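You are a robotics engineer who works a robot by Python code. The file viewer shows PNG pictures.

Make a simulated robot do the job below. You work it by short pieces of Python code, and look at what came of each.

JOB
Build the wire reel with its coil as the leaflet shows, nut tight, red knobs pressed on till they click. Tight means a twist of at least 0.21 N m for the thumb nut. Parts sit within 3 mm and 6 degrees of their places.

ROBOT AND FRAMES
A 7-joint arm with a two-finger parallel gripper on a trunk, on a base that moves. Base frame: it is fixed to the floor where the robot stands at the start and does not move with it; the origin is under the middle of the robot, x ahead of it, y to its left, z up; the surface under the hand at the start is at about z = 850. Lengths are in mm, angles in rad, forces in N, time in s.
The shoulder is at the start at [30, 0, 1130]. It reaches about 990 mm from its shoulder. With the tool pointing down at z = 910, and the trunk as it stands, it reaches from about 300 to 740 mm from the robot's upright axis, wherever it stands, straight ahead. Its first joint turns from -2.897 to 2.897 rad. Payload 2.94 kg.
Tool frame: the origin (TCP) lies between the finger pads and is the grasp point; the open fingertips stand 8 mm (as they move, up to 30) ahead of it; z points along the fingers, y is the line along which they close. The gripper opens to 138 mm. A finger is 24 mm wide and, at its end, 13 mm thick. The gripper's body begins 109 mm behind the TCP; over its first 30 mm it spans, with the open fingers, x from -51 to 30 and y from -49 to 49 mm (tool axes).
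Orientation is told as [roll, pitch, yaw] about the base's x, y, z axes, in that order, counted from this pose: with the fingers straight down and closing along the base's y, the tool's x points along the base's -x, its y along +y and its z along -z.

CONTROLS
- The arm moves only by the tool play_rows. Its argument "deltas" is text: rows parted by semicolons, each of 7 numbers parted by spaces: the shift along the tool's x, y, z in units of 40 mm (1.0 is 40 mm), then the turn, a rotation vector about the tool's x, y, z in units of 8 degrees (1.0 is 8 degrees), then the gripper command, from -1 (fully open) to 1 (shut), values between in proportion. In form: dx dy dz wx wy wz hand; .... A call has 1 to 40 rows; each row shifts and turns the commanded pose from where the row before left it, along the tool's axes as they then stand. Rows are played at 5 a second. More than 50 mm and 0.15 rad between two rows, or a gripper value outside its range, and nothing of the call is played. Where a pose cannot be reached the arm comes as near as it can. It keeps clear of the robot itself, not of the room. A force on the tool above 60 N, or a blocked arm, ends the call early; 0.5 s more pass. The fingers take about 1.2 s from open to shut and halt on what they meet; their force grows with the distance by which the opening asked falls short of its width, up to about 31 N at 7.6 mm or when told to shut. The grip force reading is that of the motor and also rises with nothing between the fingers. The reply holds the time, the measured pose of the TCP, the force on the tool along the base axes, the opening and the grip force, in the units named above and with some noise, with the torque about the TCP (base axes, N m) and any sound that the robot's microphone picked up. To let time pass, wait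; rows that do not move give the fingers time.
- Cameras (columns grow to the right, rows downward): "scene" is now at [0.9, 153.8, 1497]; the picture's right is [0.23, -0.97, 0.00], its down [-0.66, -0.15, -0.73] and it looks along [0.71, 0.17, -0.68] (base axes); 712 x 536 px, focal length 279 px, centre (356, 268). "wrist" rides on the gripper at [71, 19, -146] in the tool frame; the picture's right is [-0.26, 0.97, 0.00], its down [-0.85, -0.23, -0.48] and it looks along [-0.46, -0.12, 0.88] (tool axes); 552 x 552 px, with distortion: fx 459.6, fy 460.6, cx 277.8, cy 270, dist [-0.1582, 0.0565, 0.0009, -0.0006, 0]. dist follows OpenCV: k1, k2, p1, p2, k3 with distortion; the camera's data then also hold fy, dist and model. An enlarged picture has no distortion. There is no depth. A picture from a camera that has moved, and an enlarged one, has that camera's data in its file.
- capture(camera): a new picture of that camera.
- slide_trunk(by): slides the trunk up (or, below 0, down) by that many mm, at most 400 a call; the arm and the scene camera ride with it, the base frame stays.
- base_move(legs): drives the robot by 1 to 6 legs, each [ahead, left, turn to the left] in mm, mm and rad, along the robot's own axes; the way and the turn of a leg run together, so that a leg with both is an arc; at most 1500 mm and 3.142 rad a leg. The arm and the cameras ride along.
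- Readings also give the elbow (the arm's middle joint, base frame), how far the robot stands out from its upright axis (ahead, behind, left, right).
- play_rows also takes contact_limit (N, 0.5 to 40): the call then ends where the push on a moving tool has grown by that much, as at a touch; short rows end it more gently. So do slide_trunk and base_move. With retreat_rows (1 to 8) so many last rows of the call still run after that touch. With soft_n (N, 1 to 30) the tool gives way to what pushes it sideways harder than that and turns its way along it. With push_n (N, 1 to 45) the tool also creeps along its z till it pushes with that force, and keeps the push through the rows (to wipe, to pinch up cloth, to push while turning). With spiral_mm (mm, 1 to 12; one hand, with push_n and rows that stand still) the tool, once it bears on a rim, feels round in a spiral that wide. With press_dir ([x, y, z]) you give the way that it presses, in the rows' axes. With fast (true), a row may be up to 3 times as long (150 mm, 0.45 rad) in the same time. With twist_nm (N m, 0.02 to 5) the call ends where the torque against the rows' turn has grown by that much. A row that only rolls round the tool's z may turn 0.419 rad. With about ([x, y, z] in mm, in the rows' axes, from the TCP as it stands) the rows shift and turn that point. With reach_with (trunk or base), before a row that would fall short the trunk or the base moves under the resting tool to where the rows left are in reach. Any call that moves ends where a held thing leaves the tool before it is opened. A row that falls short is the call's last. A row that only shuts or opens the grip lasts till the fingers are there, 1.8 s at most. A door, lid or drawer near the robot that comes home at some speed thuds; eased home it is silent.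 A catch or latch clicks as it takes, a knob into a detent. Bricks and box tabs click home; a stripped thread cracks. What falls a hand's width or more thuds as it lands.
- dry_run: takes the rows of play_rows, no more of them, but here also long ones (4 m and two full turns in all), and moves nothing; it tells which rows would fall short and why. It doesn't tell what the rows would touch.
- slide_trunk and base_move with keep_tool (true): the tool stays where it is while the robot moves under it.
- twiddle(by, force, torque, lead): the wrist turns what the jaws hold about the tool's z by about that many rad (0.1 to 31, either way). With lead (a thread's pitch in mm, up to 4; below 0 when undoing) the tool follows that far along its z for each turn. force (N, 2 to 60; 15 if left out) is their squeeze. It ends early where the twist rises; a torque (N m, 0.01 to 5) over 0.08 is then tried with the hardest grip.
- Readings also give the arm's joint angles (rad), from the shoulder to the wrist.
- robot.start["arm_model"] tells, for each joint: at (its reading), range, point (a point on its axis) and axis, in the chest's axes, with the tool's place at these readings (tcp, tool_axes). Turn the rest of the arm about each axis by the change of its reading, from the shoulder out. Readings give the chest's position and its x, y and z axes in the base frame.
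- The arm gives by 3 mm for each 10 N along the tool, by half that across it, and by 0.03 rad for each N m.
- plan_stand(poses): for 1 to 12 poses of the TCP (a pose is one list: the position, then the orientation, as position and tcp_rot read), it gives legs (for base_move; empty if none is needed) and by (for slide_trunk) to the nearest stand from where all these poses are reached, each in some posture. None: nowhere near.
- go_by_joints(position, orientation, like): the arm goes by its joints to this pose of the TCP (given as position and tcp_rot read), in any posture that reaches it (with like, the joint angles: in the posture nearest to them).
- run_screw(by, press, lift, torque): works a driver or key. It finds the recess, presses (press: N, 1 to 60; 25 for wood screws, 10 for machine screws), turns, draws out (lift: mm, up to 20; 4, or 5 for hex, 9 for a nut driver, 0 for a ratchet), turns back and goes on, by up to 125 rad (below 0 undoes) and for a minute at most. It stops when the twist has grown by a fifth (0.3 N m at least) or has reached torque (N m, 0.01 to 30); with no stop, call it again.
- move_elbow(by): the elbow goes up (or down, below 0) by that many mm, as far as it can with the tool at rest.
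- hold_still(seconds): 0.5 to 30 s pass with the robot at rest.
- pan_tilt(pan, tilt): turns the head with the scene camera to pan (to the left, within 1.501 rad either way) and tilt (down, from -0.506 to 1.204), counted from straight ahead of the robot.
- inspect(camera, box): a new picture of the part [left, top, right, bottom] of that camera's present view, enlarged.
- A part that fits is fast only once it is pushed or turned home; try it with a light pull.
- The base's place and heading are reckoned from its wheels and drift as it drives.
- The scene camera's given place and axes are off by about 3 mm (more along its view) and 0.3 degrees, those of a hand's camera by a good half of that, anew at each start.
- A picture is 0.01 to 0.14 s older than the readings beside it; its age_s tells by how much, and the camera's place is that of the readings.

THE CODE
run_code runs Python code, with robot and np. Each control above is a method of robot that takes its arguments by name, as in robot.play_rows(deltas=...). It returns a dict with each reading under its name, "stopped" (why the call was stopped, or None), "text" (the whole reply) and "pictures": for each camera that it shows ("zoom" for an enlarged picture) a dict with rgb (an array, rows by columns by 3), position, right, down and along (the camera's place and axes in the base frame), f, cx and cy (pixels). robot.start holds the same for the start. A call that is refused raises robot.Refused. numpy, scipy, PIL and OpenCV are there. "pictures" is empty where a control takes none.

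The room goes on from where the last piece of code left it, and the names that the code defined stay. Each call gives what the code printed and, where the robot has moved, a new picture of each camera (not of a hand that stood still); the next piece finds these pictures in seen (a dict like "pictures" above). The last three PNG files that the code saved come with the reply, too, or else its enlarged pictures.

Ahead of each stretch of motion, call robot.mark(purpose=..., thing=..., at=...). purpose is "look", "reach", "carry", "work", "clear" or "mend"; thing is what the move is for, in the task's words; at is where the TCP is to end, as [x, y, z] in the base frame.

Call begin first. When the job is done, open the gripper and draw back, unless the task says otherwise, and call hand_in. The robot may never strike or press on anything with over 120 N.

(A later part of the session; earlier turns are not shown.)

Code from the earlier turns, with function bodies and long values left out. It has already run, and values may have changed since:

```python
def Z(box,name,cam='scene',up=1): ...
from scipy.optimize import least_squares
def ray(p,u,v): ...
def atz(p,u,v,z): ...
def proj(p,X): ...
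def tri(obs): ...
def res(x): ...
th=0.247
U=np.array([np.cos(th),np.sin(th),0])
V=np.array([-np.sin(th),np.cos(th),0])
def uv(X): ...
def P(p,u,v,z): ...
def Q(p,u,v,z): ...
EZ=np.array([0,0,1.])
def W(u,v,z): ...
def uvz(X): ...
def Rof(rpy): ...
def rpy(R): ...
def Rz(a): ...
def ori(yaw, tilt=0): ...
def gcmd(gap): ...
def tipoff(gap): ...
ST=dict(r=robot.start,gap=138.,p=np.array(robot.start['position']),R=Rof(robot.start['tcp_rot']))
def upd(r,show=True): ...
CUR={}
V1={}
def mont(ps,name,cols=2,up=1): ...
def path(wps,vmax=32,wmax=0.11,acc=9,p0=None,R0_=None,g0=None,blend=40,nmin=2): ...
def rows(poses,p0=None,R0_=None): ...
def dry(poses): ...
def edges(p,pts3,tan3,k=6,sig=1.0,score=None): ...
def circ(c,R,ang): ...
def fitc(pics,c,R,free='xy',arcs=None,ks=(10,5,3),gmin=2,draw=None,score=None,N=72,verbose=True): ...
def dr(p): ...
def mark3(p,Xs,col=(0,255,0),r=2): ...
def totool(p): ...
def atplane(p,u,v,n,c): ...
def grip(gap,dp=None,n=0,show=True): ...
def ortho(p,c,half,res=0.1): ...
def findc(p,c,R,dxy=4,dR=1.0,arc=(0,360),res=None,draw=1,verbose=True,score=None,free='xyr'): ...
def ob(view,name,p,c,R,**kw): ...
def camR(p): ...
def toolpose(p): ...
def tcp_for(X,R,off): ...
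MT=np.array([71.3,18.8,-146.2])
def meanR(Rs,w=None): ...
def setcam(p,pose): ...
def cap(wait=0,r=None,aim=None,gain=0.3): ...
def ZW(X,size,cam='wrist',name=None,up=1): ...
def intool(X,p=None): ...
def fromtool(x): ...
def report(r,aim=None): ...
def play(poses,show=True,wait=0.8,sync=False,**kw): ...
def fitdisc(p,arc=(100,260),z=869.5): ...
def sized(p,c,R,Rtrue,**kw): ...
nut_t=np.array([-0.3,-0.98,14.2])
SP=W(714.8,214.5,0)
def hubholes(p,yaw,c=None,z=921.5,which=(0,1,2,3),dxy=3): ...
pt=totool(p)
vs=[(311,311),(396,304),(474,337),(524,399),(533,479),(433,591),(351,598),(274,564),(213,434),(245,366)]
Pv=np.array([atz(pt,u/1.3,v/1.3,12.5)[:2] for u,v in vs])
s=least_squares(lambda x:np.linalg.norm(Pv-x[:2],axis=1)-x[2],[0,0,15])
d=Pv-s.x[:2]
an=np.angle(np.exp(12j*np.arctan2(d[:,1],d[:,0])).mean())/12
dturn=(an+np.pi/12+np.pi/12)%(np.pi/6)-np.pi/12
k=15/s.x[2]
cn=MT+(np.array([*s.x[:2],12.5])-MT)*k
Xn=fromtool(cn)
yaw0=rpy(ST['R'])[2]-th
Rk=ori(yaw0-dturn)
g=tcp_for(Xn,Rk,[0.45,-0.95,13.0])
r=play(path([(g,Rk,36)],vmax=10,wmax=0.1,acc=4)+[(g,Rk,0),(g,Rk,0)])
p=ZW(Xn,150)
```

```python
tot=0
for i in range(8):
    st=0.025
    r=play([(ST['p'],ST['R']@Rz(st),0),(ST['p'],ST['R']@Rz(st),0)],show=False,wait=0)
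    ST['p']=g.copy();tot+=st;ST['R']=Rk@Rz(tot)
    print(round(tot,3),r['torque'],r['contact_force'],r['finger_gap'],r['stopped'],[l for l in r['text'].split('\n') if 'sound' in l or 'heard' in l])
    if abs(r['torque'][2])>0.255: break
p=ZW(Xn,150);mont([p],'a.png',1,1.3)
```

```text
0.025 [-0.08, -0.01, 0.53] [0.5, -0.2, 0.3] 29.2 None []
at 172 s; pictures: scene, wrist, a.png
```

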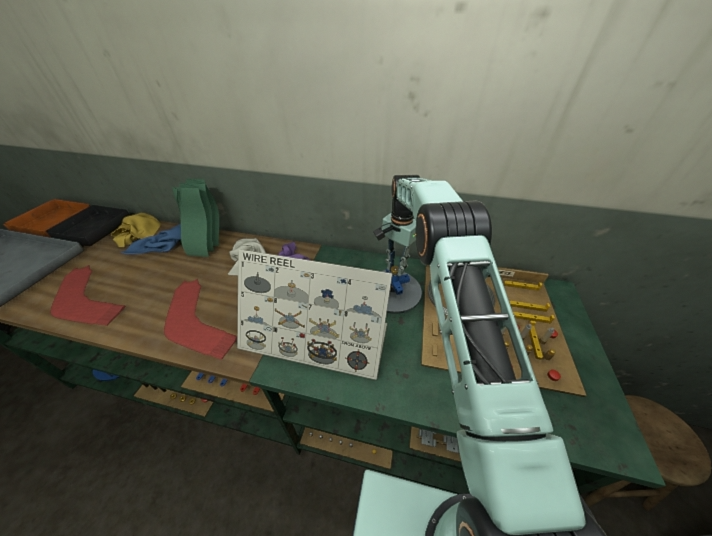

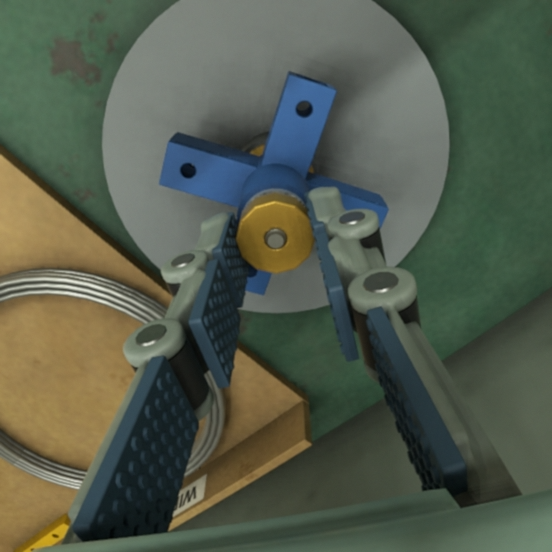

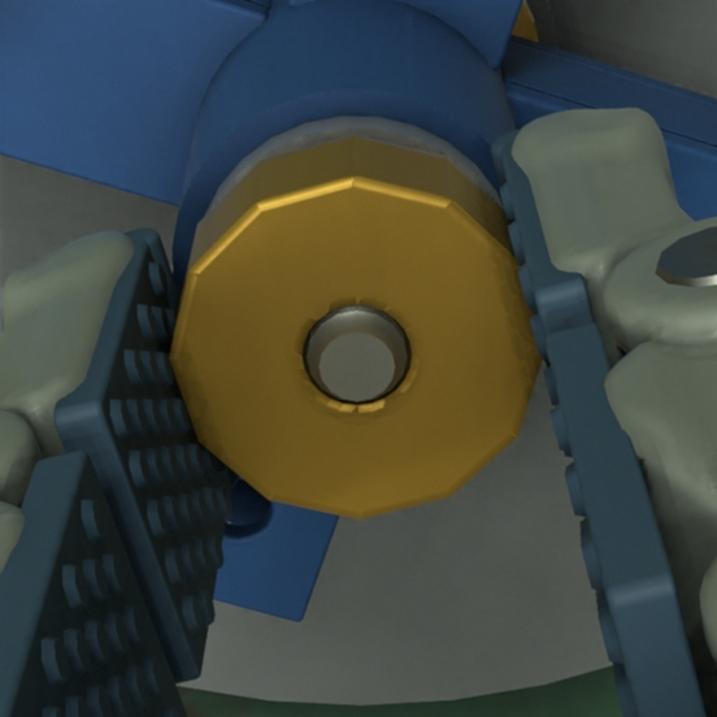

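```python
print([l for l in r['text'].split('\n')][-4:])
ARM={}
for nm,p,pts in[('a3',V1['arm23'],[(953-552,720-552),(806-552,755-552)]),('a2',V1['arm23'],[(992-552,847-552),(850-552,879-552)]),('a1',V1['arm1'],[(422,784-552),(282,813-552)]),('a4',V1['pR'],[(280,157),(320,289)])]:
    a=findc(p,uvz(atz(p,*pts[0],880.5)),3.6,dR=.5,dxy=1.5,verbose=False);b=findc(p,uvz(atz(p,*pts[1],880.5)),4.1,dR=.6,dxy=1.5,verbose=False)
    d=a[:2]-b[:2];ARM[nm]=(a,b);print(nm,a,b,np.linalg.norm(d),np.arctan2(d[1],d[0]))
robot.mark(purpose='clear',thing='thumb nut',at=(g+EZ*35).tolist())
ST['p']=g.copy()
r=play([(g,Rk@Rz(0.012),30),(g,Rk@Rz(0.012),42)],wait=0,show=False)
b=ARM['a3'][1];Ra=ori(0.028+np.pi/2)
robot.mark(purpose='reach',thing='arm',at=W(b[0],b[1],891).tolist())
ps_=path([(g+EZ*35,None,42),(W(690,0,1010),ori(0.6),34),(W(b[0],b[1]+25,975),ori(1.5),30),(W(b[0],b[1],935),Ra,30)],vmax=32,wmax=.14,acc=8,blend=25)
dry(ps_)
r=play(ps_)
V19=dict(full=CUR['wrist']);V19['a']=ZW(W(b[0],b[1],880),330)
mont([V19['a']],'a.png',1,1.5)
```

```text
['stands out: [737.0, 283.0, 283.0, 283.0]', 'chest position: [26.3, 34.1, 1228.5]', 'chest axes: [[0.9667, 0.256, 0.0], [-0.256, 0.9667, 0.0], [0.0, 0.0, 1.0]]', 'head pan, tilt: [0.229, 0.747]']
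a3 [ 690.97 -199.37  880.5     3.55] [ 692.26 -243.28  880.5     4.18] 43.9231503734964 1.5999873399643272
a2 [ 738.81 -198.    880.5     3.55] [ 740.08 -241.89  880.5     4.15] 43.904410890809366 1.5996726991396206
a1 [ 834.49 -195.26  880.5     3.54] [ 835.74 -239.14  880.5     4.15] 43.898707125408194 1.5994529395238255
a4 [ 567.91 -226.12  880.5     3.6 ] [ 611.81 -225.58  880.5     4.19] 43.90434533596755 -3.129120018537225
21 every row is in reach
t 177.0 meas [ 691.93 -243.42  935.82] err [-0.33 -0.14  0.82] [0.0061, -0.0017, -0.0032] F [-0.7  0.9  0.6] T [-0.01  0.    0.01] gap 30.5 gf 0.0 q7 -1.88 stop None []
at 177 s; pictures: scene, wrist, a.png
```

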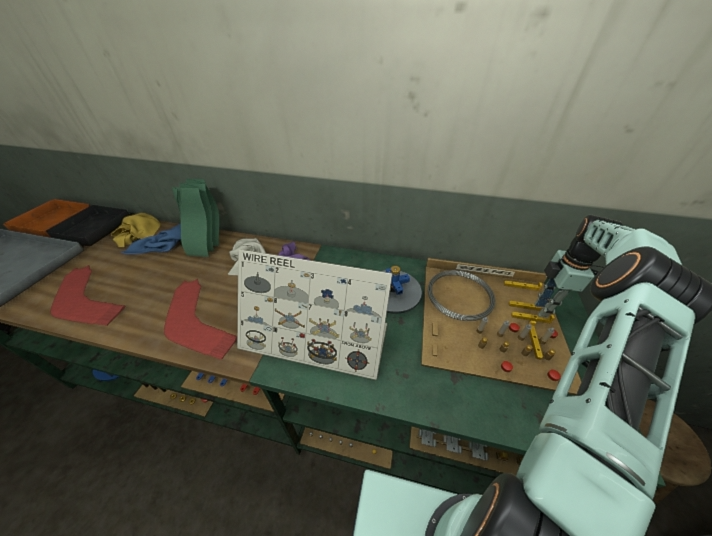

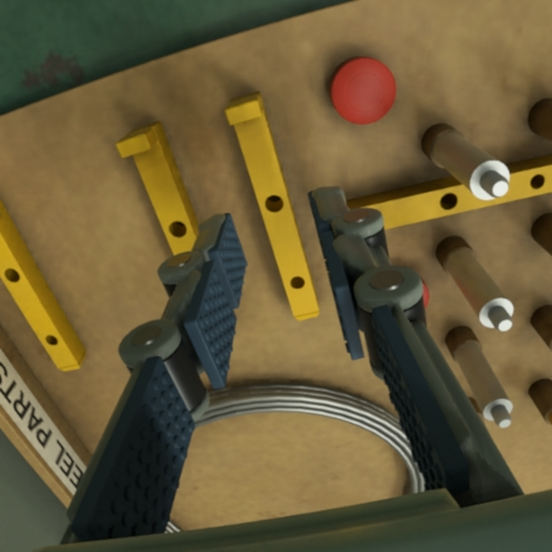

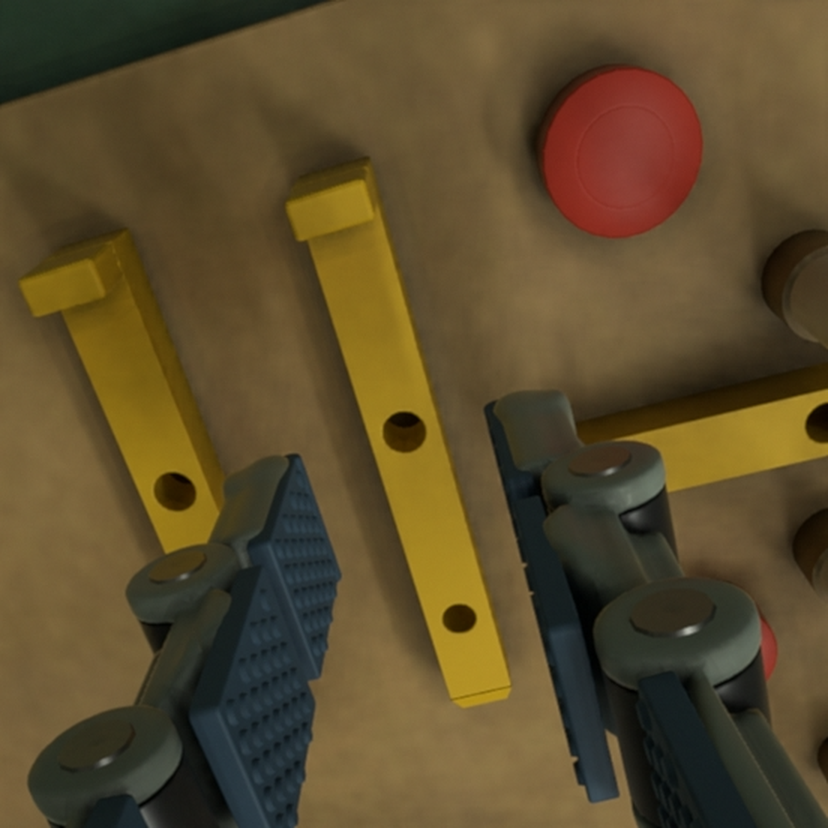

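```python
def barfit(p,pin,post,dxy=3,verbose=True):
    a=findc(p,pin,3.6,dR=.2,dxy=dxy,verbose=False);b=findc(p,post,4.2,dR=.2,dxy=dxy,verbose=False)
    A,B=W(*a[:3]),W(*b[:3]);k=44/np.linalg.norm(A-B);o=p['position'];A2,B2=o+(A-o)*k,o+(B-o)*k;d=uvz(A-B)
    yaw=np.arctan2(d[1],d[0])
    if verbose: print('pin',a,'post',b,'L %.2f yaw %.4f'%(44/k,yaw),'| scaled pin',uvz(A2),'post',uvz(B2))
    return A2,B2,yaw
p=V19['a'];A,B,yb=barfit(p,ARM['a3'][0][:3],ARM['a3'][1][:3])
zb=B[2];e=(A-B)/44;n=np.cross(EZ,e)
def loc(X): return np.array([(X-B)@e,(X-B)@n,X[2]-zb])
for nm,(u,v) in dict(noseL=(450,700),noseR=(510,686),tipL=(462,708),tipR=(506,699),sideL=(312,250),sideL2=(375,460)).items(): print(nm,loc(atz(p,u/1.5,v/1.5,zb-(2.5 if 'tip' in nm else 0))))
for nm,(u,v) in dict(h1=(286,205),h2=(298,241),h3=(373,218),h4=(365,180)).items(): print(nm,[loc(atz(p,u/1.5,v/1.5,zb+h)) for h in(16,20)])
p=V1['arm23'];A1,B1=W(*ARM['a3'][0][:3]),W(*ARM['a3'][1][:3]);e1=(A1-B1)/44;n1=np.cross(EZ,e1)
for nm,(u,v) in dict(topnear=(643,773),botnear=(643,747),hooktop=(643,803)).items():
    X=atplane(p,u-552,v-552,n1,B1@n1+8);print(nm,(X-B1)@e1,X[2]-880.5)
mont([dr(V19['a'])],'a.png',1,1.5)
```

```text
pin [ 693.09 -199.91  880.5     3.54] post [ 694.46 -243.51  880.5     4.19] L 43.63 yaw 1.6022 | scaled pin [ 693.24 -198.92  878.78] post [ 694.62 -242.89  878.78]
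noseL [64.15 -7.14  0.  ]
noseR [64.06  6.73  0.  ]
tipL [68.7 -5.4 -2.5]
tipR [68.95  4.87 -2.5 ]
sideL [-37.98  -6.67   0.  ]
sideL2 [ 4.22 -7.13  0.  ]
h1 [array([-48.64,  -6.33,  16.  ]), array([-49.13,  -5.73,  20.  ])]
h2 [array([-42.67,  -6.23,  16.  ]), array([-43.29,  -5.63,  20.  ])]
h3 [array([-42.88,   6.86,  16.  ]), array([-43.5 ,   7.18,  20.  ])]
h4 [array([-48.91,   7.29,  16.  ]), array([-49.4 ,   7.59,  20.  ])]
topnear -46.94641702996691 1.6000160784158197
botnear -47.72219997489237 -11.49248824822007
hooktop -46.08687965967254 16.106002337968448
at 177 s; pictures: a.png
```

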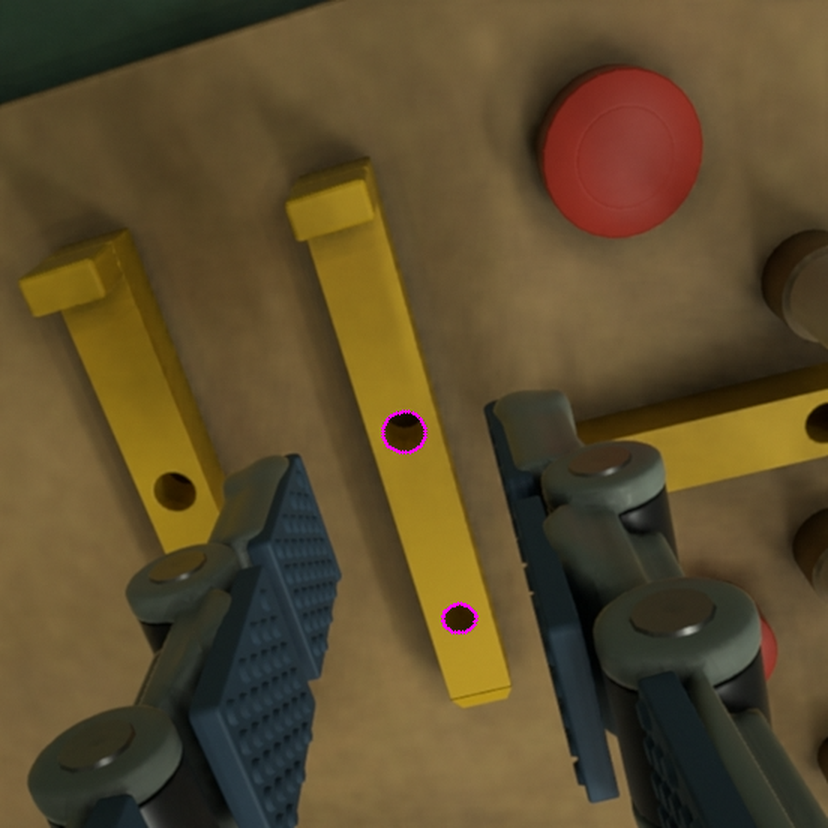

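```python
Ra=ori(yb)
g=tcp_for(B,Ra,[8,-0.95,12.7])
r=play(path([(g,Ra,26)],vmax=16,acc=5)+[(g,Ra,4),(g,Ra,4)])
p=ZW(fromtool([15,0,13]),300);V20=dict(a=p)
x=findc(p,uvz(B),4.2,dR=.2,dxy=2);print(intool(W(*x[:3])))
mont([dr(p)],'a.png',1,1.5)
```

```text
t 179.1 meas [ 692.76 -235.15  891.65] err [-0.66 -0.23  0.18] [0.0017, 0.0007, -0.0002] F [0.38 0.32 0.12] T [-0.01 -0.01  0.02] gap 13.9 gf 30.3 q7 -1.869 stop None []
fit [ 694.48 -242.68  878.78    4.33] med res 0.23 n 71
[ 7.73 -1.01 12.75]
at 179 s; pictures: scene, wrist, a.png
```

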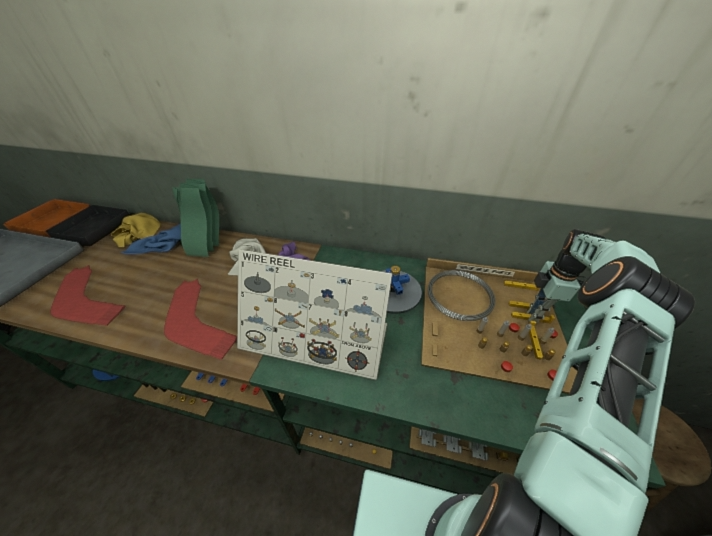

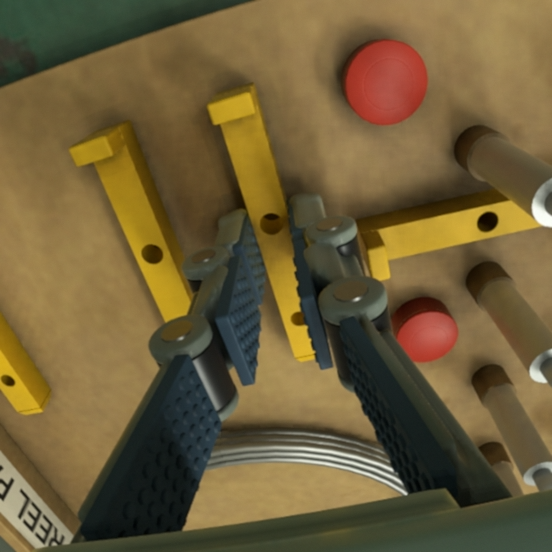

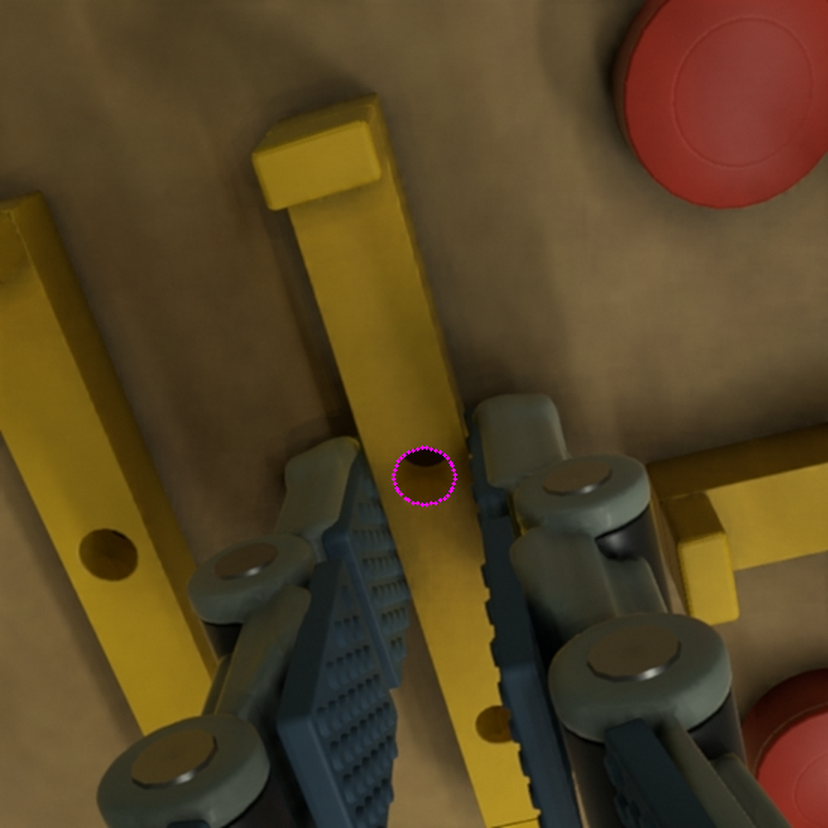

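```python
post_t=np.array([7.8,-1.0,12.75])
SP=W(715.3,214.6,0);hy=0.525
def dirv(a): return np.cos(a)*U+np.sin(a)*V
ZBT=917.3
def armpose(hy,Rpost,c=None,z=ZBT,Rrel=np.eye(3),pt=None):
    R=ori(hy)@Rrel;X=(SP if c is None else c*[1,1,0])-dirv(hy)*Rpost+EZ*z
    return tcp_for(X,R,post_t if pt is None else pt),R
g,Ri=armpose(hy,86+37.5+10)
robot.mark(purpose='carry',thing='arm',at=armpose(hy,86)[0].tolist())
p0=ST['p'].copy()
ps_=path([(p0+W(0,5,75),ori(1.55),4),(W(640,10,985),ori(0.95),None),(g+W(-6,-12,28),ori(0.56),None),(g,Ri,None)],vmax=30,wmax=.12,acc=7,blend=25)
r=play(ps_)
V21=dict(full=CUR['wrist']);V21['m']=ZW(SP-dirv(hy)*58+EZ*915,120);V21['h']=ZW(SP+EZ*921,260);V21['a']=ZW(fromtool([0,0,13]),300)
V21['s']=ZW(SP-dirv(hy)*60+EZ*910,50,'scene')
mont([V21['m'],V21['h']],'a.png',2,1.4);mont([V21['s']],'b.png',1,1.3)
```

```text
t 183.5 meas [606.47 151.39 929.52] err [ 0.45 -1.07 -0.53] [-0.0013, -0.0032, 0.0019] F [0.73 0.02 0.5 ] T [-0.03  0.03 -0.02] gap 13.9 gf 30.0 q7 -0.22 stop None []
at 183 s; pictures: scene, wrist, a.png, b.png
```

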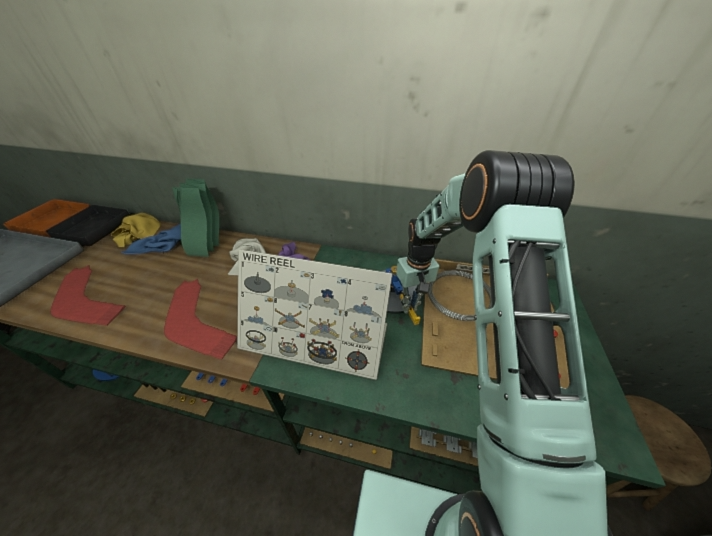

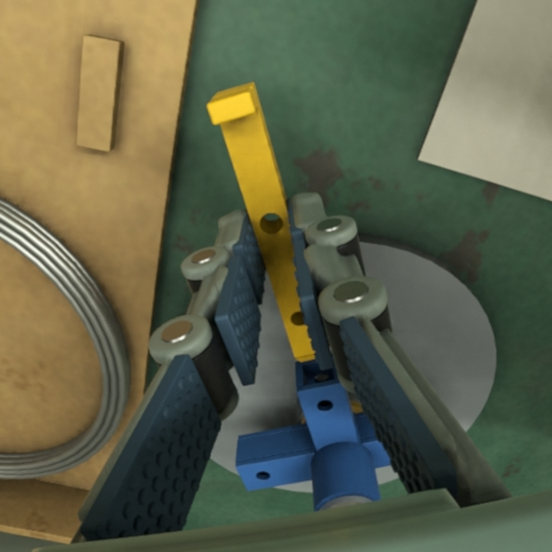

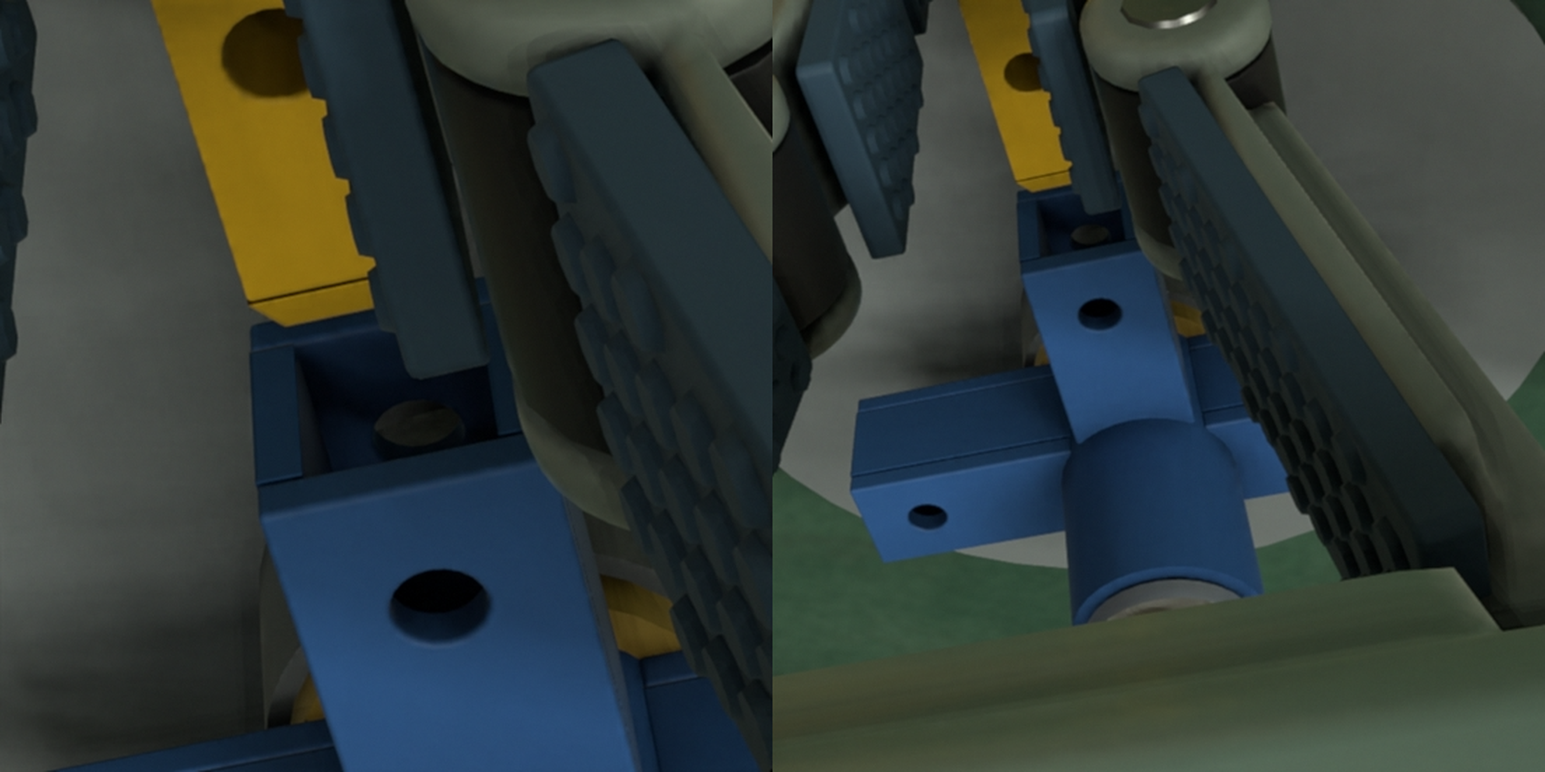

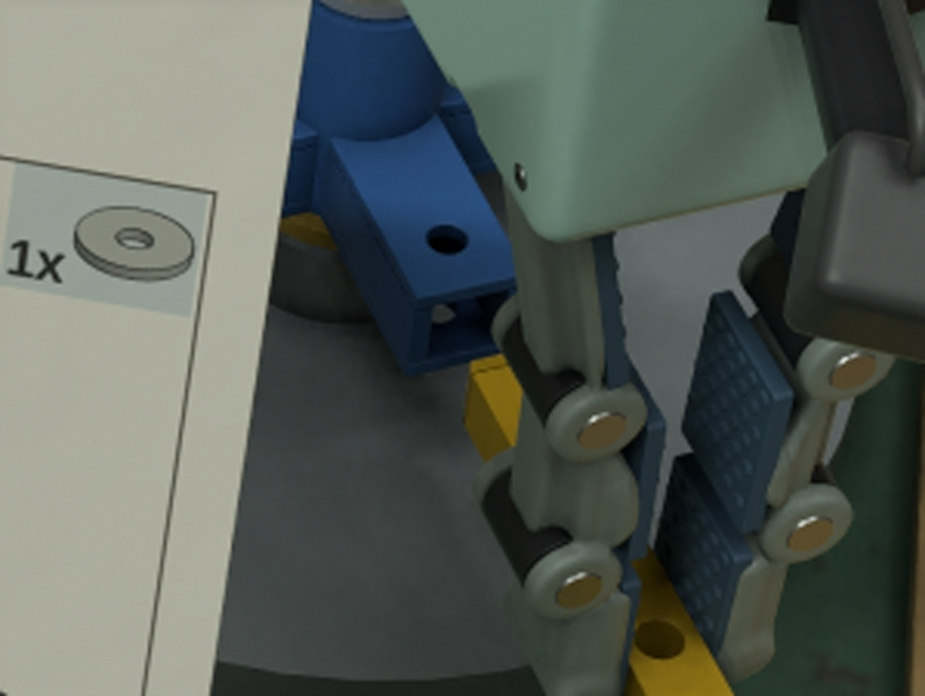

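```python
c,hy2,C=hubholes(V21['h'],hy,which=(2,3))
V21['d']=ZW(W(690,214,869),330);cd=fitdisc(V21['d'],arc=(100,160))
p=V21['m'];e=dirv(hy2);n=np.cross(EZ,e)
def loc(X): return np.array([(X-C)@e,(X-C)@n,X[2]-C[2]])
X=atz(p,265/1.4,519/1.4,C[2]);print('top corner',loc(X));L=-loc(X)[0]
for nm,(u,v) in dict(topin=(301,478),botin=(294,347),botout=(252,325),topinR=(498,440),topR=(553,463)).items(): print(nm,loc(atplane(p,u/1.4,v/1.4,e,C@e-L)))
Bp=findc(V21['a'],uvz(fromtool(post_t)),4.25,dR=.15,dxy=1.5);Ap=findc(V21['a'],uvz(fromtool(post_t-[44,0,0])),3.6,dR=.1,dxy=1.5,arc=(190,400),free='xy')
print('post',loc(W(*Bp[:3])),'pin',loc(W(*Ap[:3])),intool(W(*Bp[:3])),intool(W(*Ap[:3])))
print('nose corner',loc(atz(p,249/1.4,302/1.4,Bp[2])))
mont([dr(V21['a']),dr(V21['h']),dr(V21['d'])],'a.png',3)
```

```text
hub c [715.42 214.64] R 41.94 yaw 0.5237 res 0.00 scaled [715.67 214.75 921.29]
disc [715.8  215.23 869.5  100.16] scaled [715.58 215.13 869.75]
top corner [-53.52 -10.27   0.  ]
topin [-53.52  -7.44  -3.41]
botin [-53.52  -7.28 -17.81]
botout [-53.52 -10.5  -21.42]
topinR [-53.52   7.15  -3.23]
topR [-53.52  10.75   0.17]
fit [599.79 147.31 917.14   4.25] med res 0.07 n 72
fit [638.2  169.29 917.17   3.5 ] med res 0.14 n 72
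post [-134.07   -0.46   -4.15] pin [-89.82  -0.63  -4.12] [ 7.94 -0.98 12.75] [-36.31  -1.23  12.75]
nose corner [-69.7   -7.28  -4.15]
at 183 s; pictures: a.png
```

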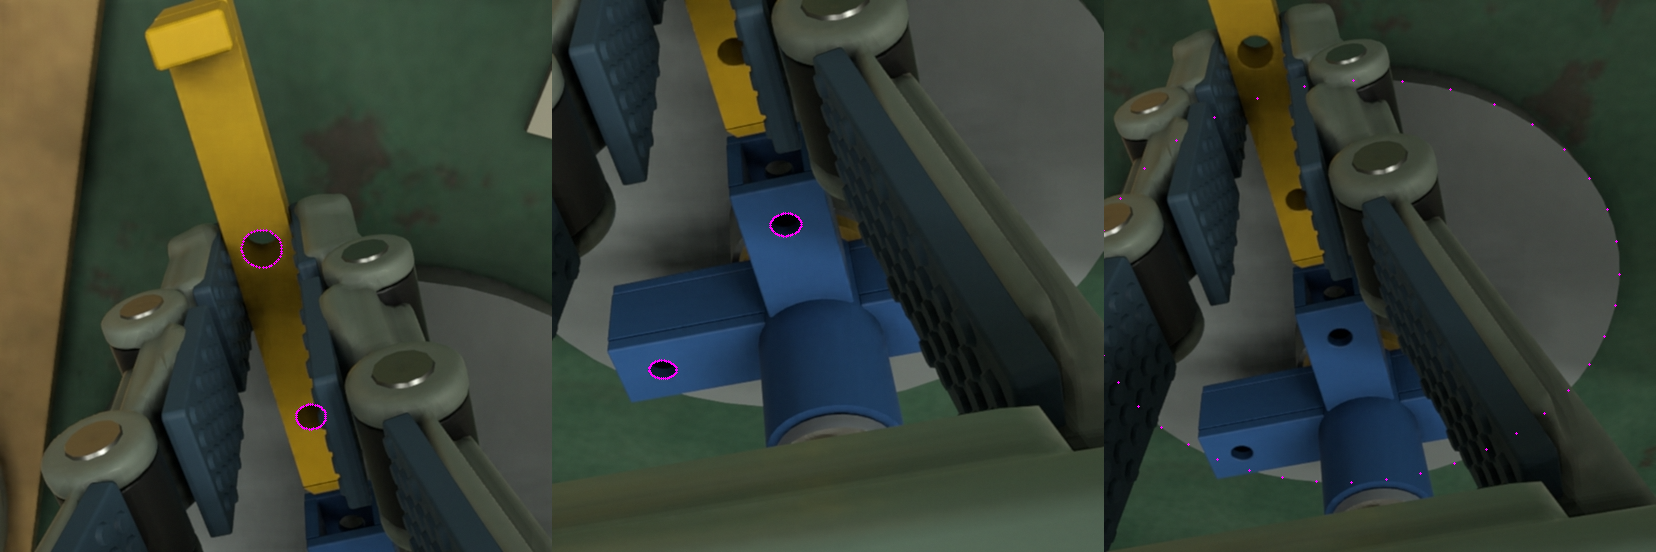

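```python
robot.mark(purpose='work',thing='arm',at=(ST['p']+e*48).tolist())
g0=ST['p']+n*0.5+EZ*0.3;Ri=ori(hy2+0.001)
ds=[3,7,10.5,14,17.5,22,27,32,37,42,45,47,48.5,50]
r=play([(g0+e*d,Ri,4) for d in ds],contact_limit=7)
def checkarm(hy):
    p=ZW(SP-dirv(hy)*45+EZ*920,290);c,y,C=hubholes(p,hy,which=(2,3));e=dirv(y);n=np.cross(EZ,e)
    b=findc(p,uvz(fromtool(post_t)),4.25,dR=.15,dxy=2.5,verbose=False);X=W(*b[:3]);X=atz(p,*proj(p,X),C[2]-3.6)
    print('post hole along %.2f across %.2f'%((X-C)@e,(X-C)@n),'tool',intool(X));return p,C,y
p,C,y=checkarm(hy2)
mont([dr(p),ZW(SP-dirv(hy)*45+EZ*920,92)],'a.png',2,1.3)
```

```text
t 186.7 meas [648.08 177.35 929.7 ] err [-1.13 -0.23 -0.5 ] [-0.0014, -0.0022, 0.0038] F [-2.89 -1.23 -0.2 ] T [-0.02  0.05  0.02] gap 13.9 gf 30.0 q7 -0.208 stop None []
hub c [715.6  215.22] R 41.91 yaw 0.5232 res 0.00 scaled [715.91 215.35 921.15]
post hole along -85.93 across -0.04 tool [ 8.19 -0.94 12.14]
at 187 s; pictures: scene, wrist, a.png
```

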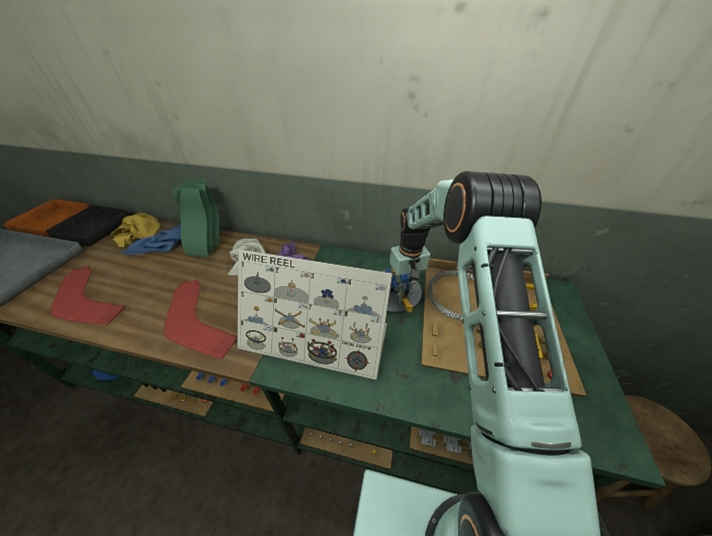

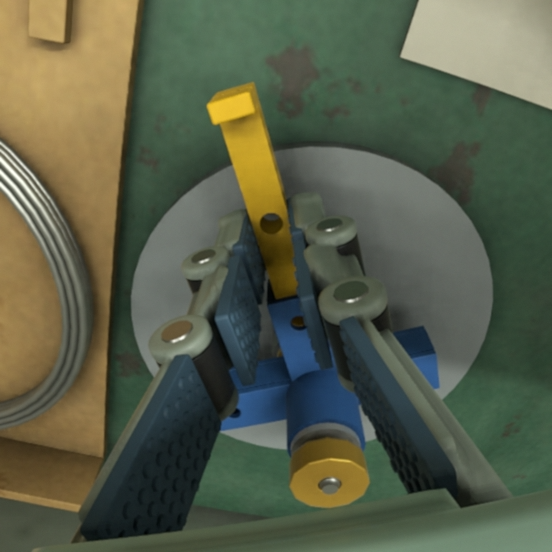

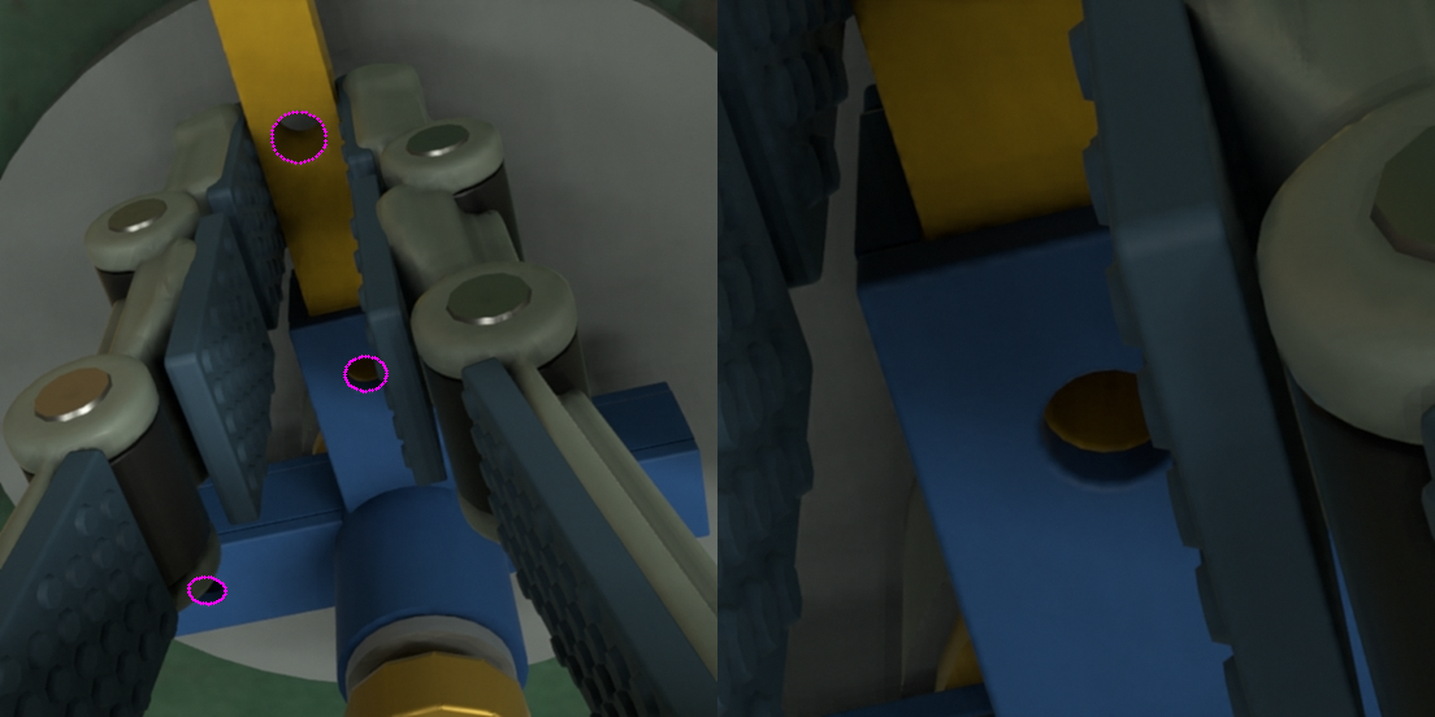

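```python
def swing(center,ang,gap,n=None,vmax=22):
    p0,R1=ST['p'].copy(),ST['R'].copy();c=center*[1,1,0]+EZ*p0[2];L=np.linalg.norm(p0-c)*abs(ang)
    n=2
    while True:
        k=np.arange(1,n+1);v=np.minimum(0.13,0.035*np.minimum(k,n+1-k))
        if v.sum()>=abs(ang): break
        n+=1
    return [(c+Rz(a)@(p0-c),Rz(a)@R1,gap) for a in np.cumsum(v)*ang/v.sum()]
e=-ST['R'][:,0];cen=ST['p']+e*(78.3-0.8);print(uvz(cen))
ps_=swing(cen,np.pi/2,4);dry(ps_)
robot.mark(purpose='work',thing='hub',at=ps_[-1][0].tolist())
r=play(ps_,contact_limit=10)
p=ZW(SP+EZ*921,330);mont([p],'a.png',1,1.3)
```

```text
[716.28 216.4  930.19]
15 every row is in reach
t 192.1 meas [754.46 147.28 929.16] err [-0.65 -2.05 -1.03] [0.0002, -0.0002, -0.0025] F [ 0.38 -2.57 -0.2 ] T [-0.04 -0.02  0.01] gap 13.9 gf 30.1 q7 -1.806 stop None []
at 192 s; pictures: scene, wrist, a.png
```

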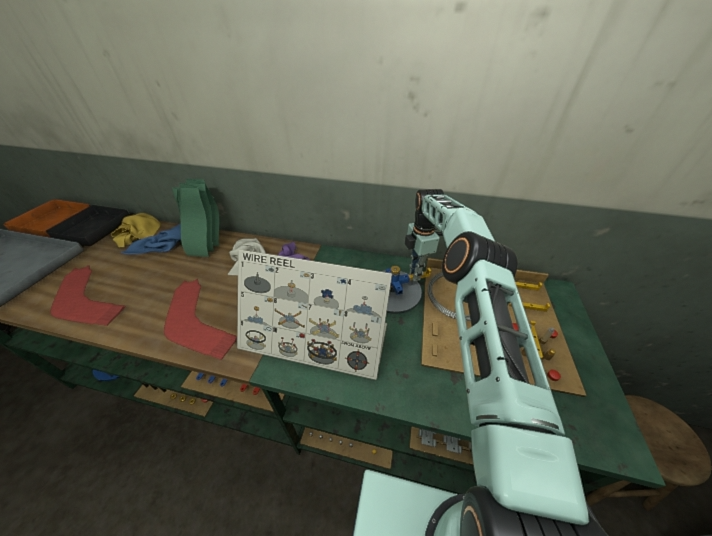

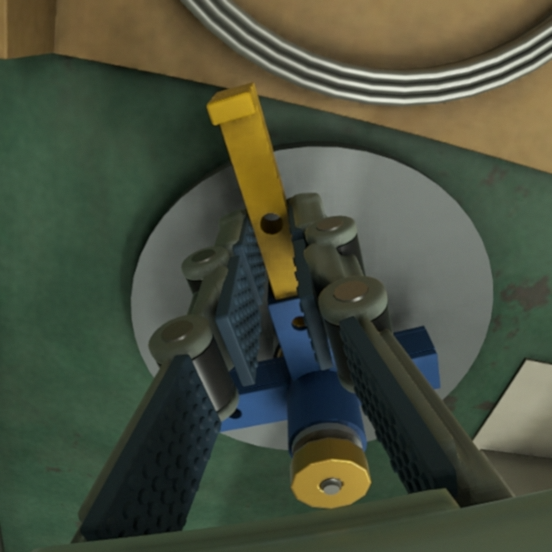

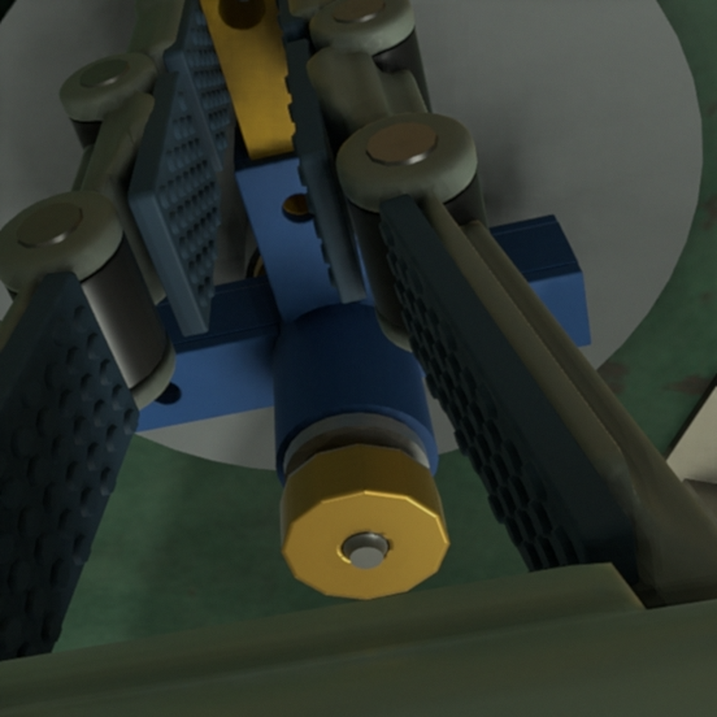

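```python
p0=ST['p'].copy();R_=ST['R']
robot.mark(purpose='clear',thing='arm',at=(p0+EZ*45).tolist())
r=play([(p0+R_[:,0]*0.8,R_,18),(p0+R_[:,0]*0.8,R_,28)],wait=0,show=False)
B=W(741.5,-241.6,879);TL=-0.36;yb=1.60;Ra=ori(yb,TL)
def bargrasp(B,yb,TL,along=10):
    Ra=ori(yb,TL);return tcp_for(B+dirv(yb)*along-EZ*8.4,Ra,[0.4,-0.95,24.3]),Ra
g,Ra=bargrasp(B,yb,TL)
robot.mark(purpose='reach',thing='arm',at=g.tolist())
hov=g-Ra[:,2]*42
ps_=path([(p0+W(-3,-3,48),R_,28),(W(735,-50,975),ori(1.8,-0.2),28),(g-Ra[:,2]*75,Ra,28),(hov,Ra,28)],vmax=30,wmax=.12,acc=8,blend=25)
t=dry(ps_+path([(g,None,None)],p0=hov,R0_=Ra))
if 'every row' in t:
    r=play(ps_);print(r['joint angles'],r['chest position'])
    V22=dict(full=CUR['wrist']);V22['a']=ZW(B+dirv(yb)*15,260)
    A,B,yb=barfit(V22['a'],uvz(B+dirv(yb)*44),uvz(B))
    mont([dr(V22['a'])],'a.png',1,1.3)
```

```text
21 every row is in reach
t 196.9 meas [ 737.54 -207.93  931.57] err [-2.02 -0.02 -0.94] [0.0006, 0.0006, 0.0039] F [0.63 0.46 0.4 ] T [-0.   -0.01 -0.01] gap 27.6 gf 0.1 q7 -1.58 stop None []
[0.269, 1.274, 0.145, 0.738, -0.55, 1.103, -1.58] [26.5, 33.9, 1229.6]
pin [ 741.66 -195.78  879.      3.65] post [ 742.89 -240.1   879.      4.27] L 44.34 yaw 1.5987 | scaled pin [ 741.5  -196.    880.63] post [ 742.73 -239.98  880.63]
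at 197 s; pictures: scene, wrist, a.png
```

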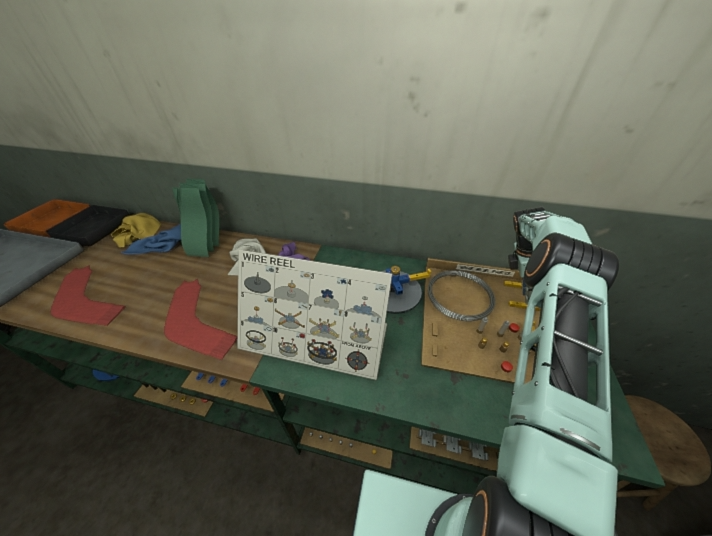

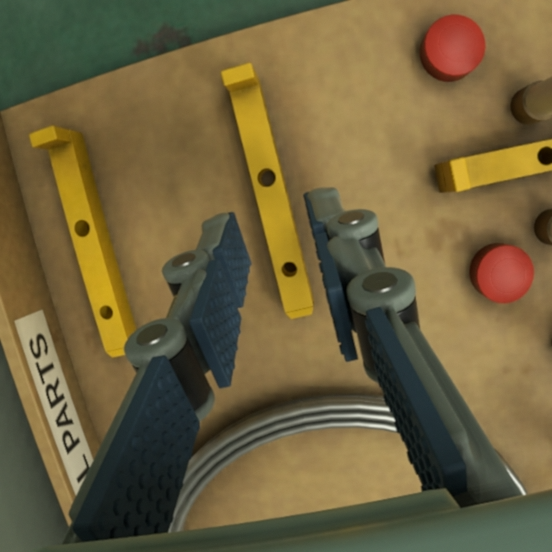

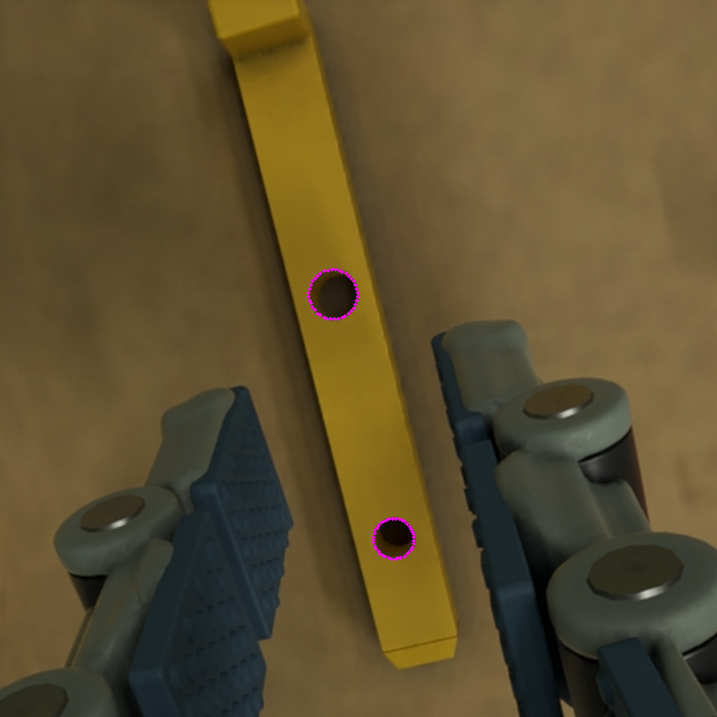

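```python
V22['a1']=ZW(W(836,-225,880),260);A1,B1,y1=barfit(V22['a1'],(836,-194,880),(837.3,-238,880))
V22['k']=ZW(W(640,-230,880),300)
B=atz(V22['a'],*proj(V22['a'],B),880.2)
g,Ra=bargrasp(B,yb,TL)
r=play(path([(g,Ra,25)],vmax=16,acc=5)+[(g,Ra,4),(g,Ra,4)])
p=ZW(B+dirv(yb)*10,300);V23=dict(a=p)
x=findc(p,uvz(B),4.25,dR=.2,dxy=2);post_t=intool(W(*x[:3]));print(post_t)
x2=findc(p,uvz(B+dirv(yb)*44),3.6,dR=.2,dxy=2,arc=(280,440));print(intool(W(*x2[:3])),np.linalg.norm(x[:2]-x2[:2]))
mont([dr(p),dr(V22['a1'])],'a.png',2,1.3)
```

```text
pin [ 837.56 -193.38  880.      3.61] post [ 838.83 -237.4   880.      4.23] L 44.04 yaw 1.5996 | scaled pin [ 837.46 -193.41  880.19] post [ 838.73 -237.39  880.19]
t 199.0 meas [ 740.69 -221.43  894.32] err [-0.61 -0.32 -0.08] [0.0025, 0.0042, -0.0022] F [-0.17 -0.09  0.27] T [-0.02 -0.04 -0.03] gap 13.9 gf 31.0 q7 -1.602 stop None []
fit [ 742.5  -239.97  880.2     4.25] med res 0.1 n 72
[12.61 -0.9  19.88]
fit [ 741.14 -195.97  880.2     3.59] med res 0.11 n 72
[-28.6   -0.74   4.4 ] 44.02286088951195
at 199 s; pictures: scene, wrist, a.png
```

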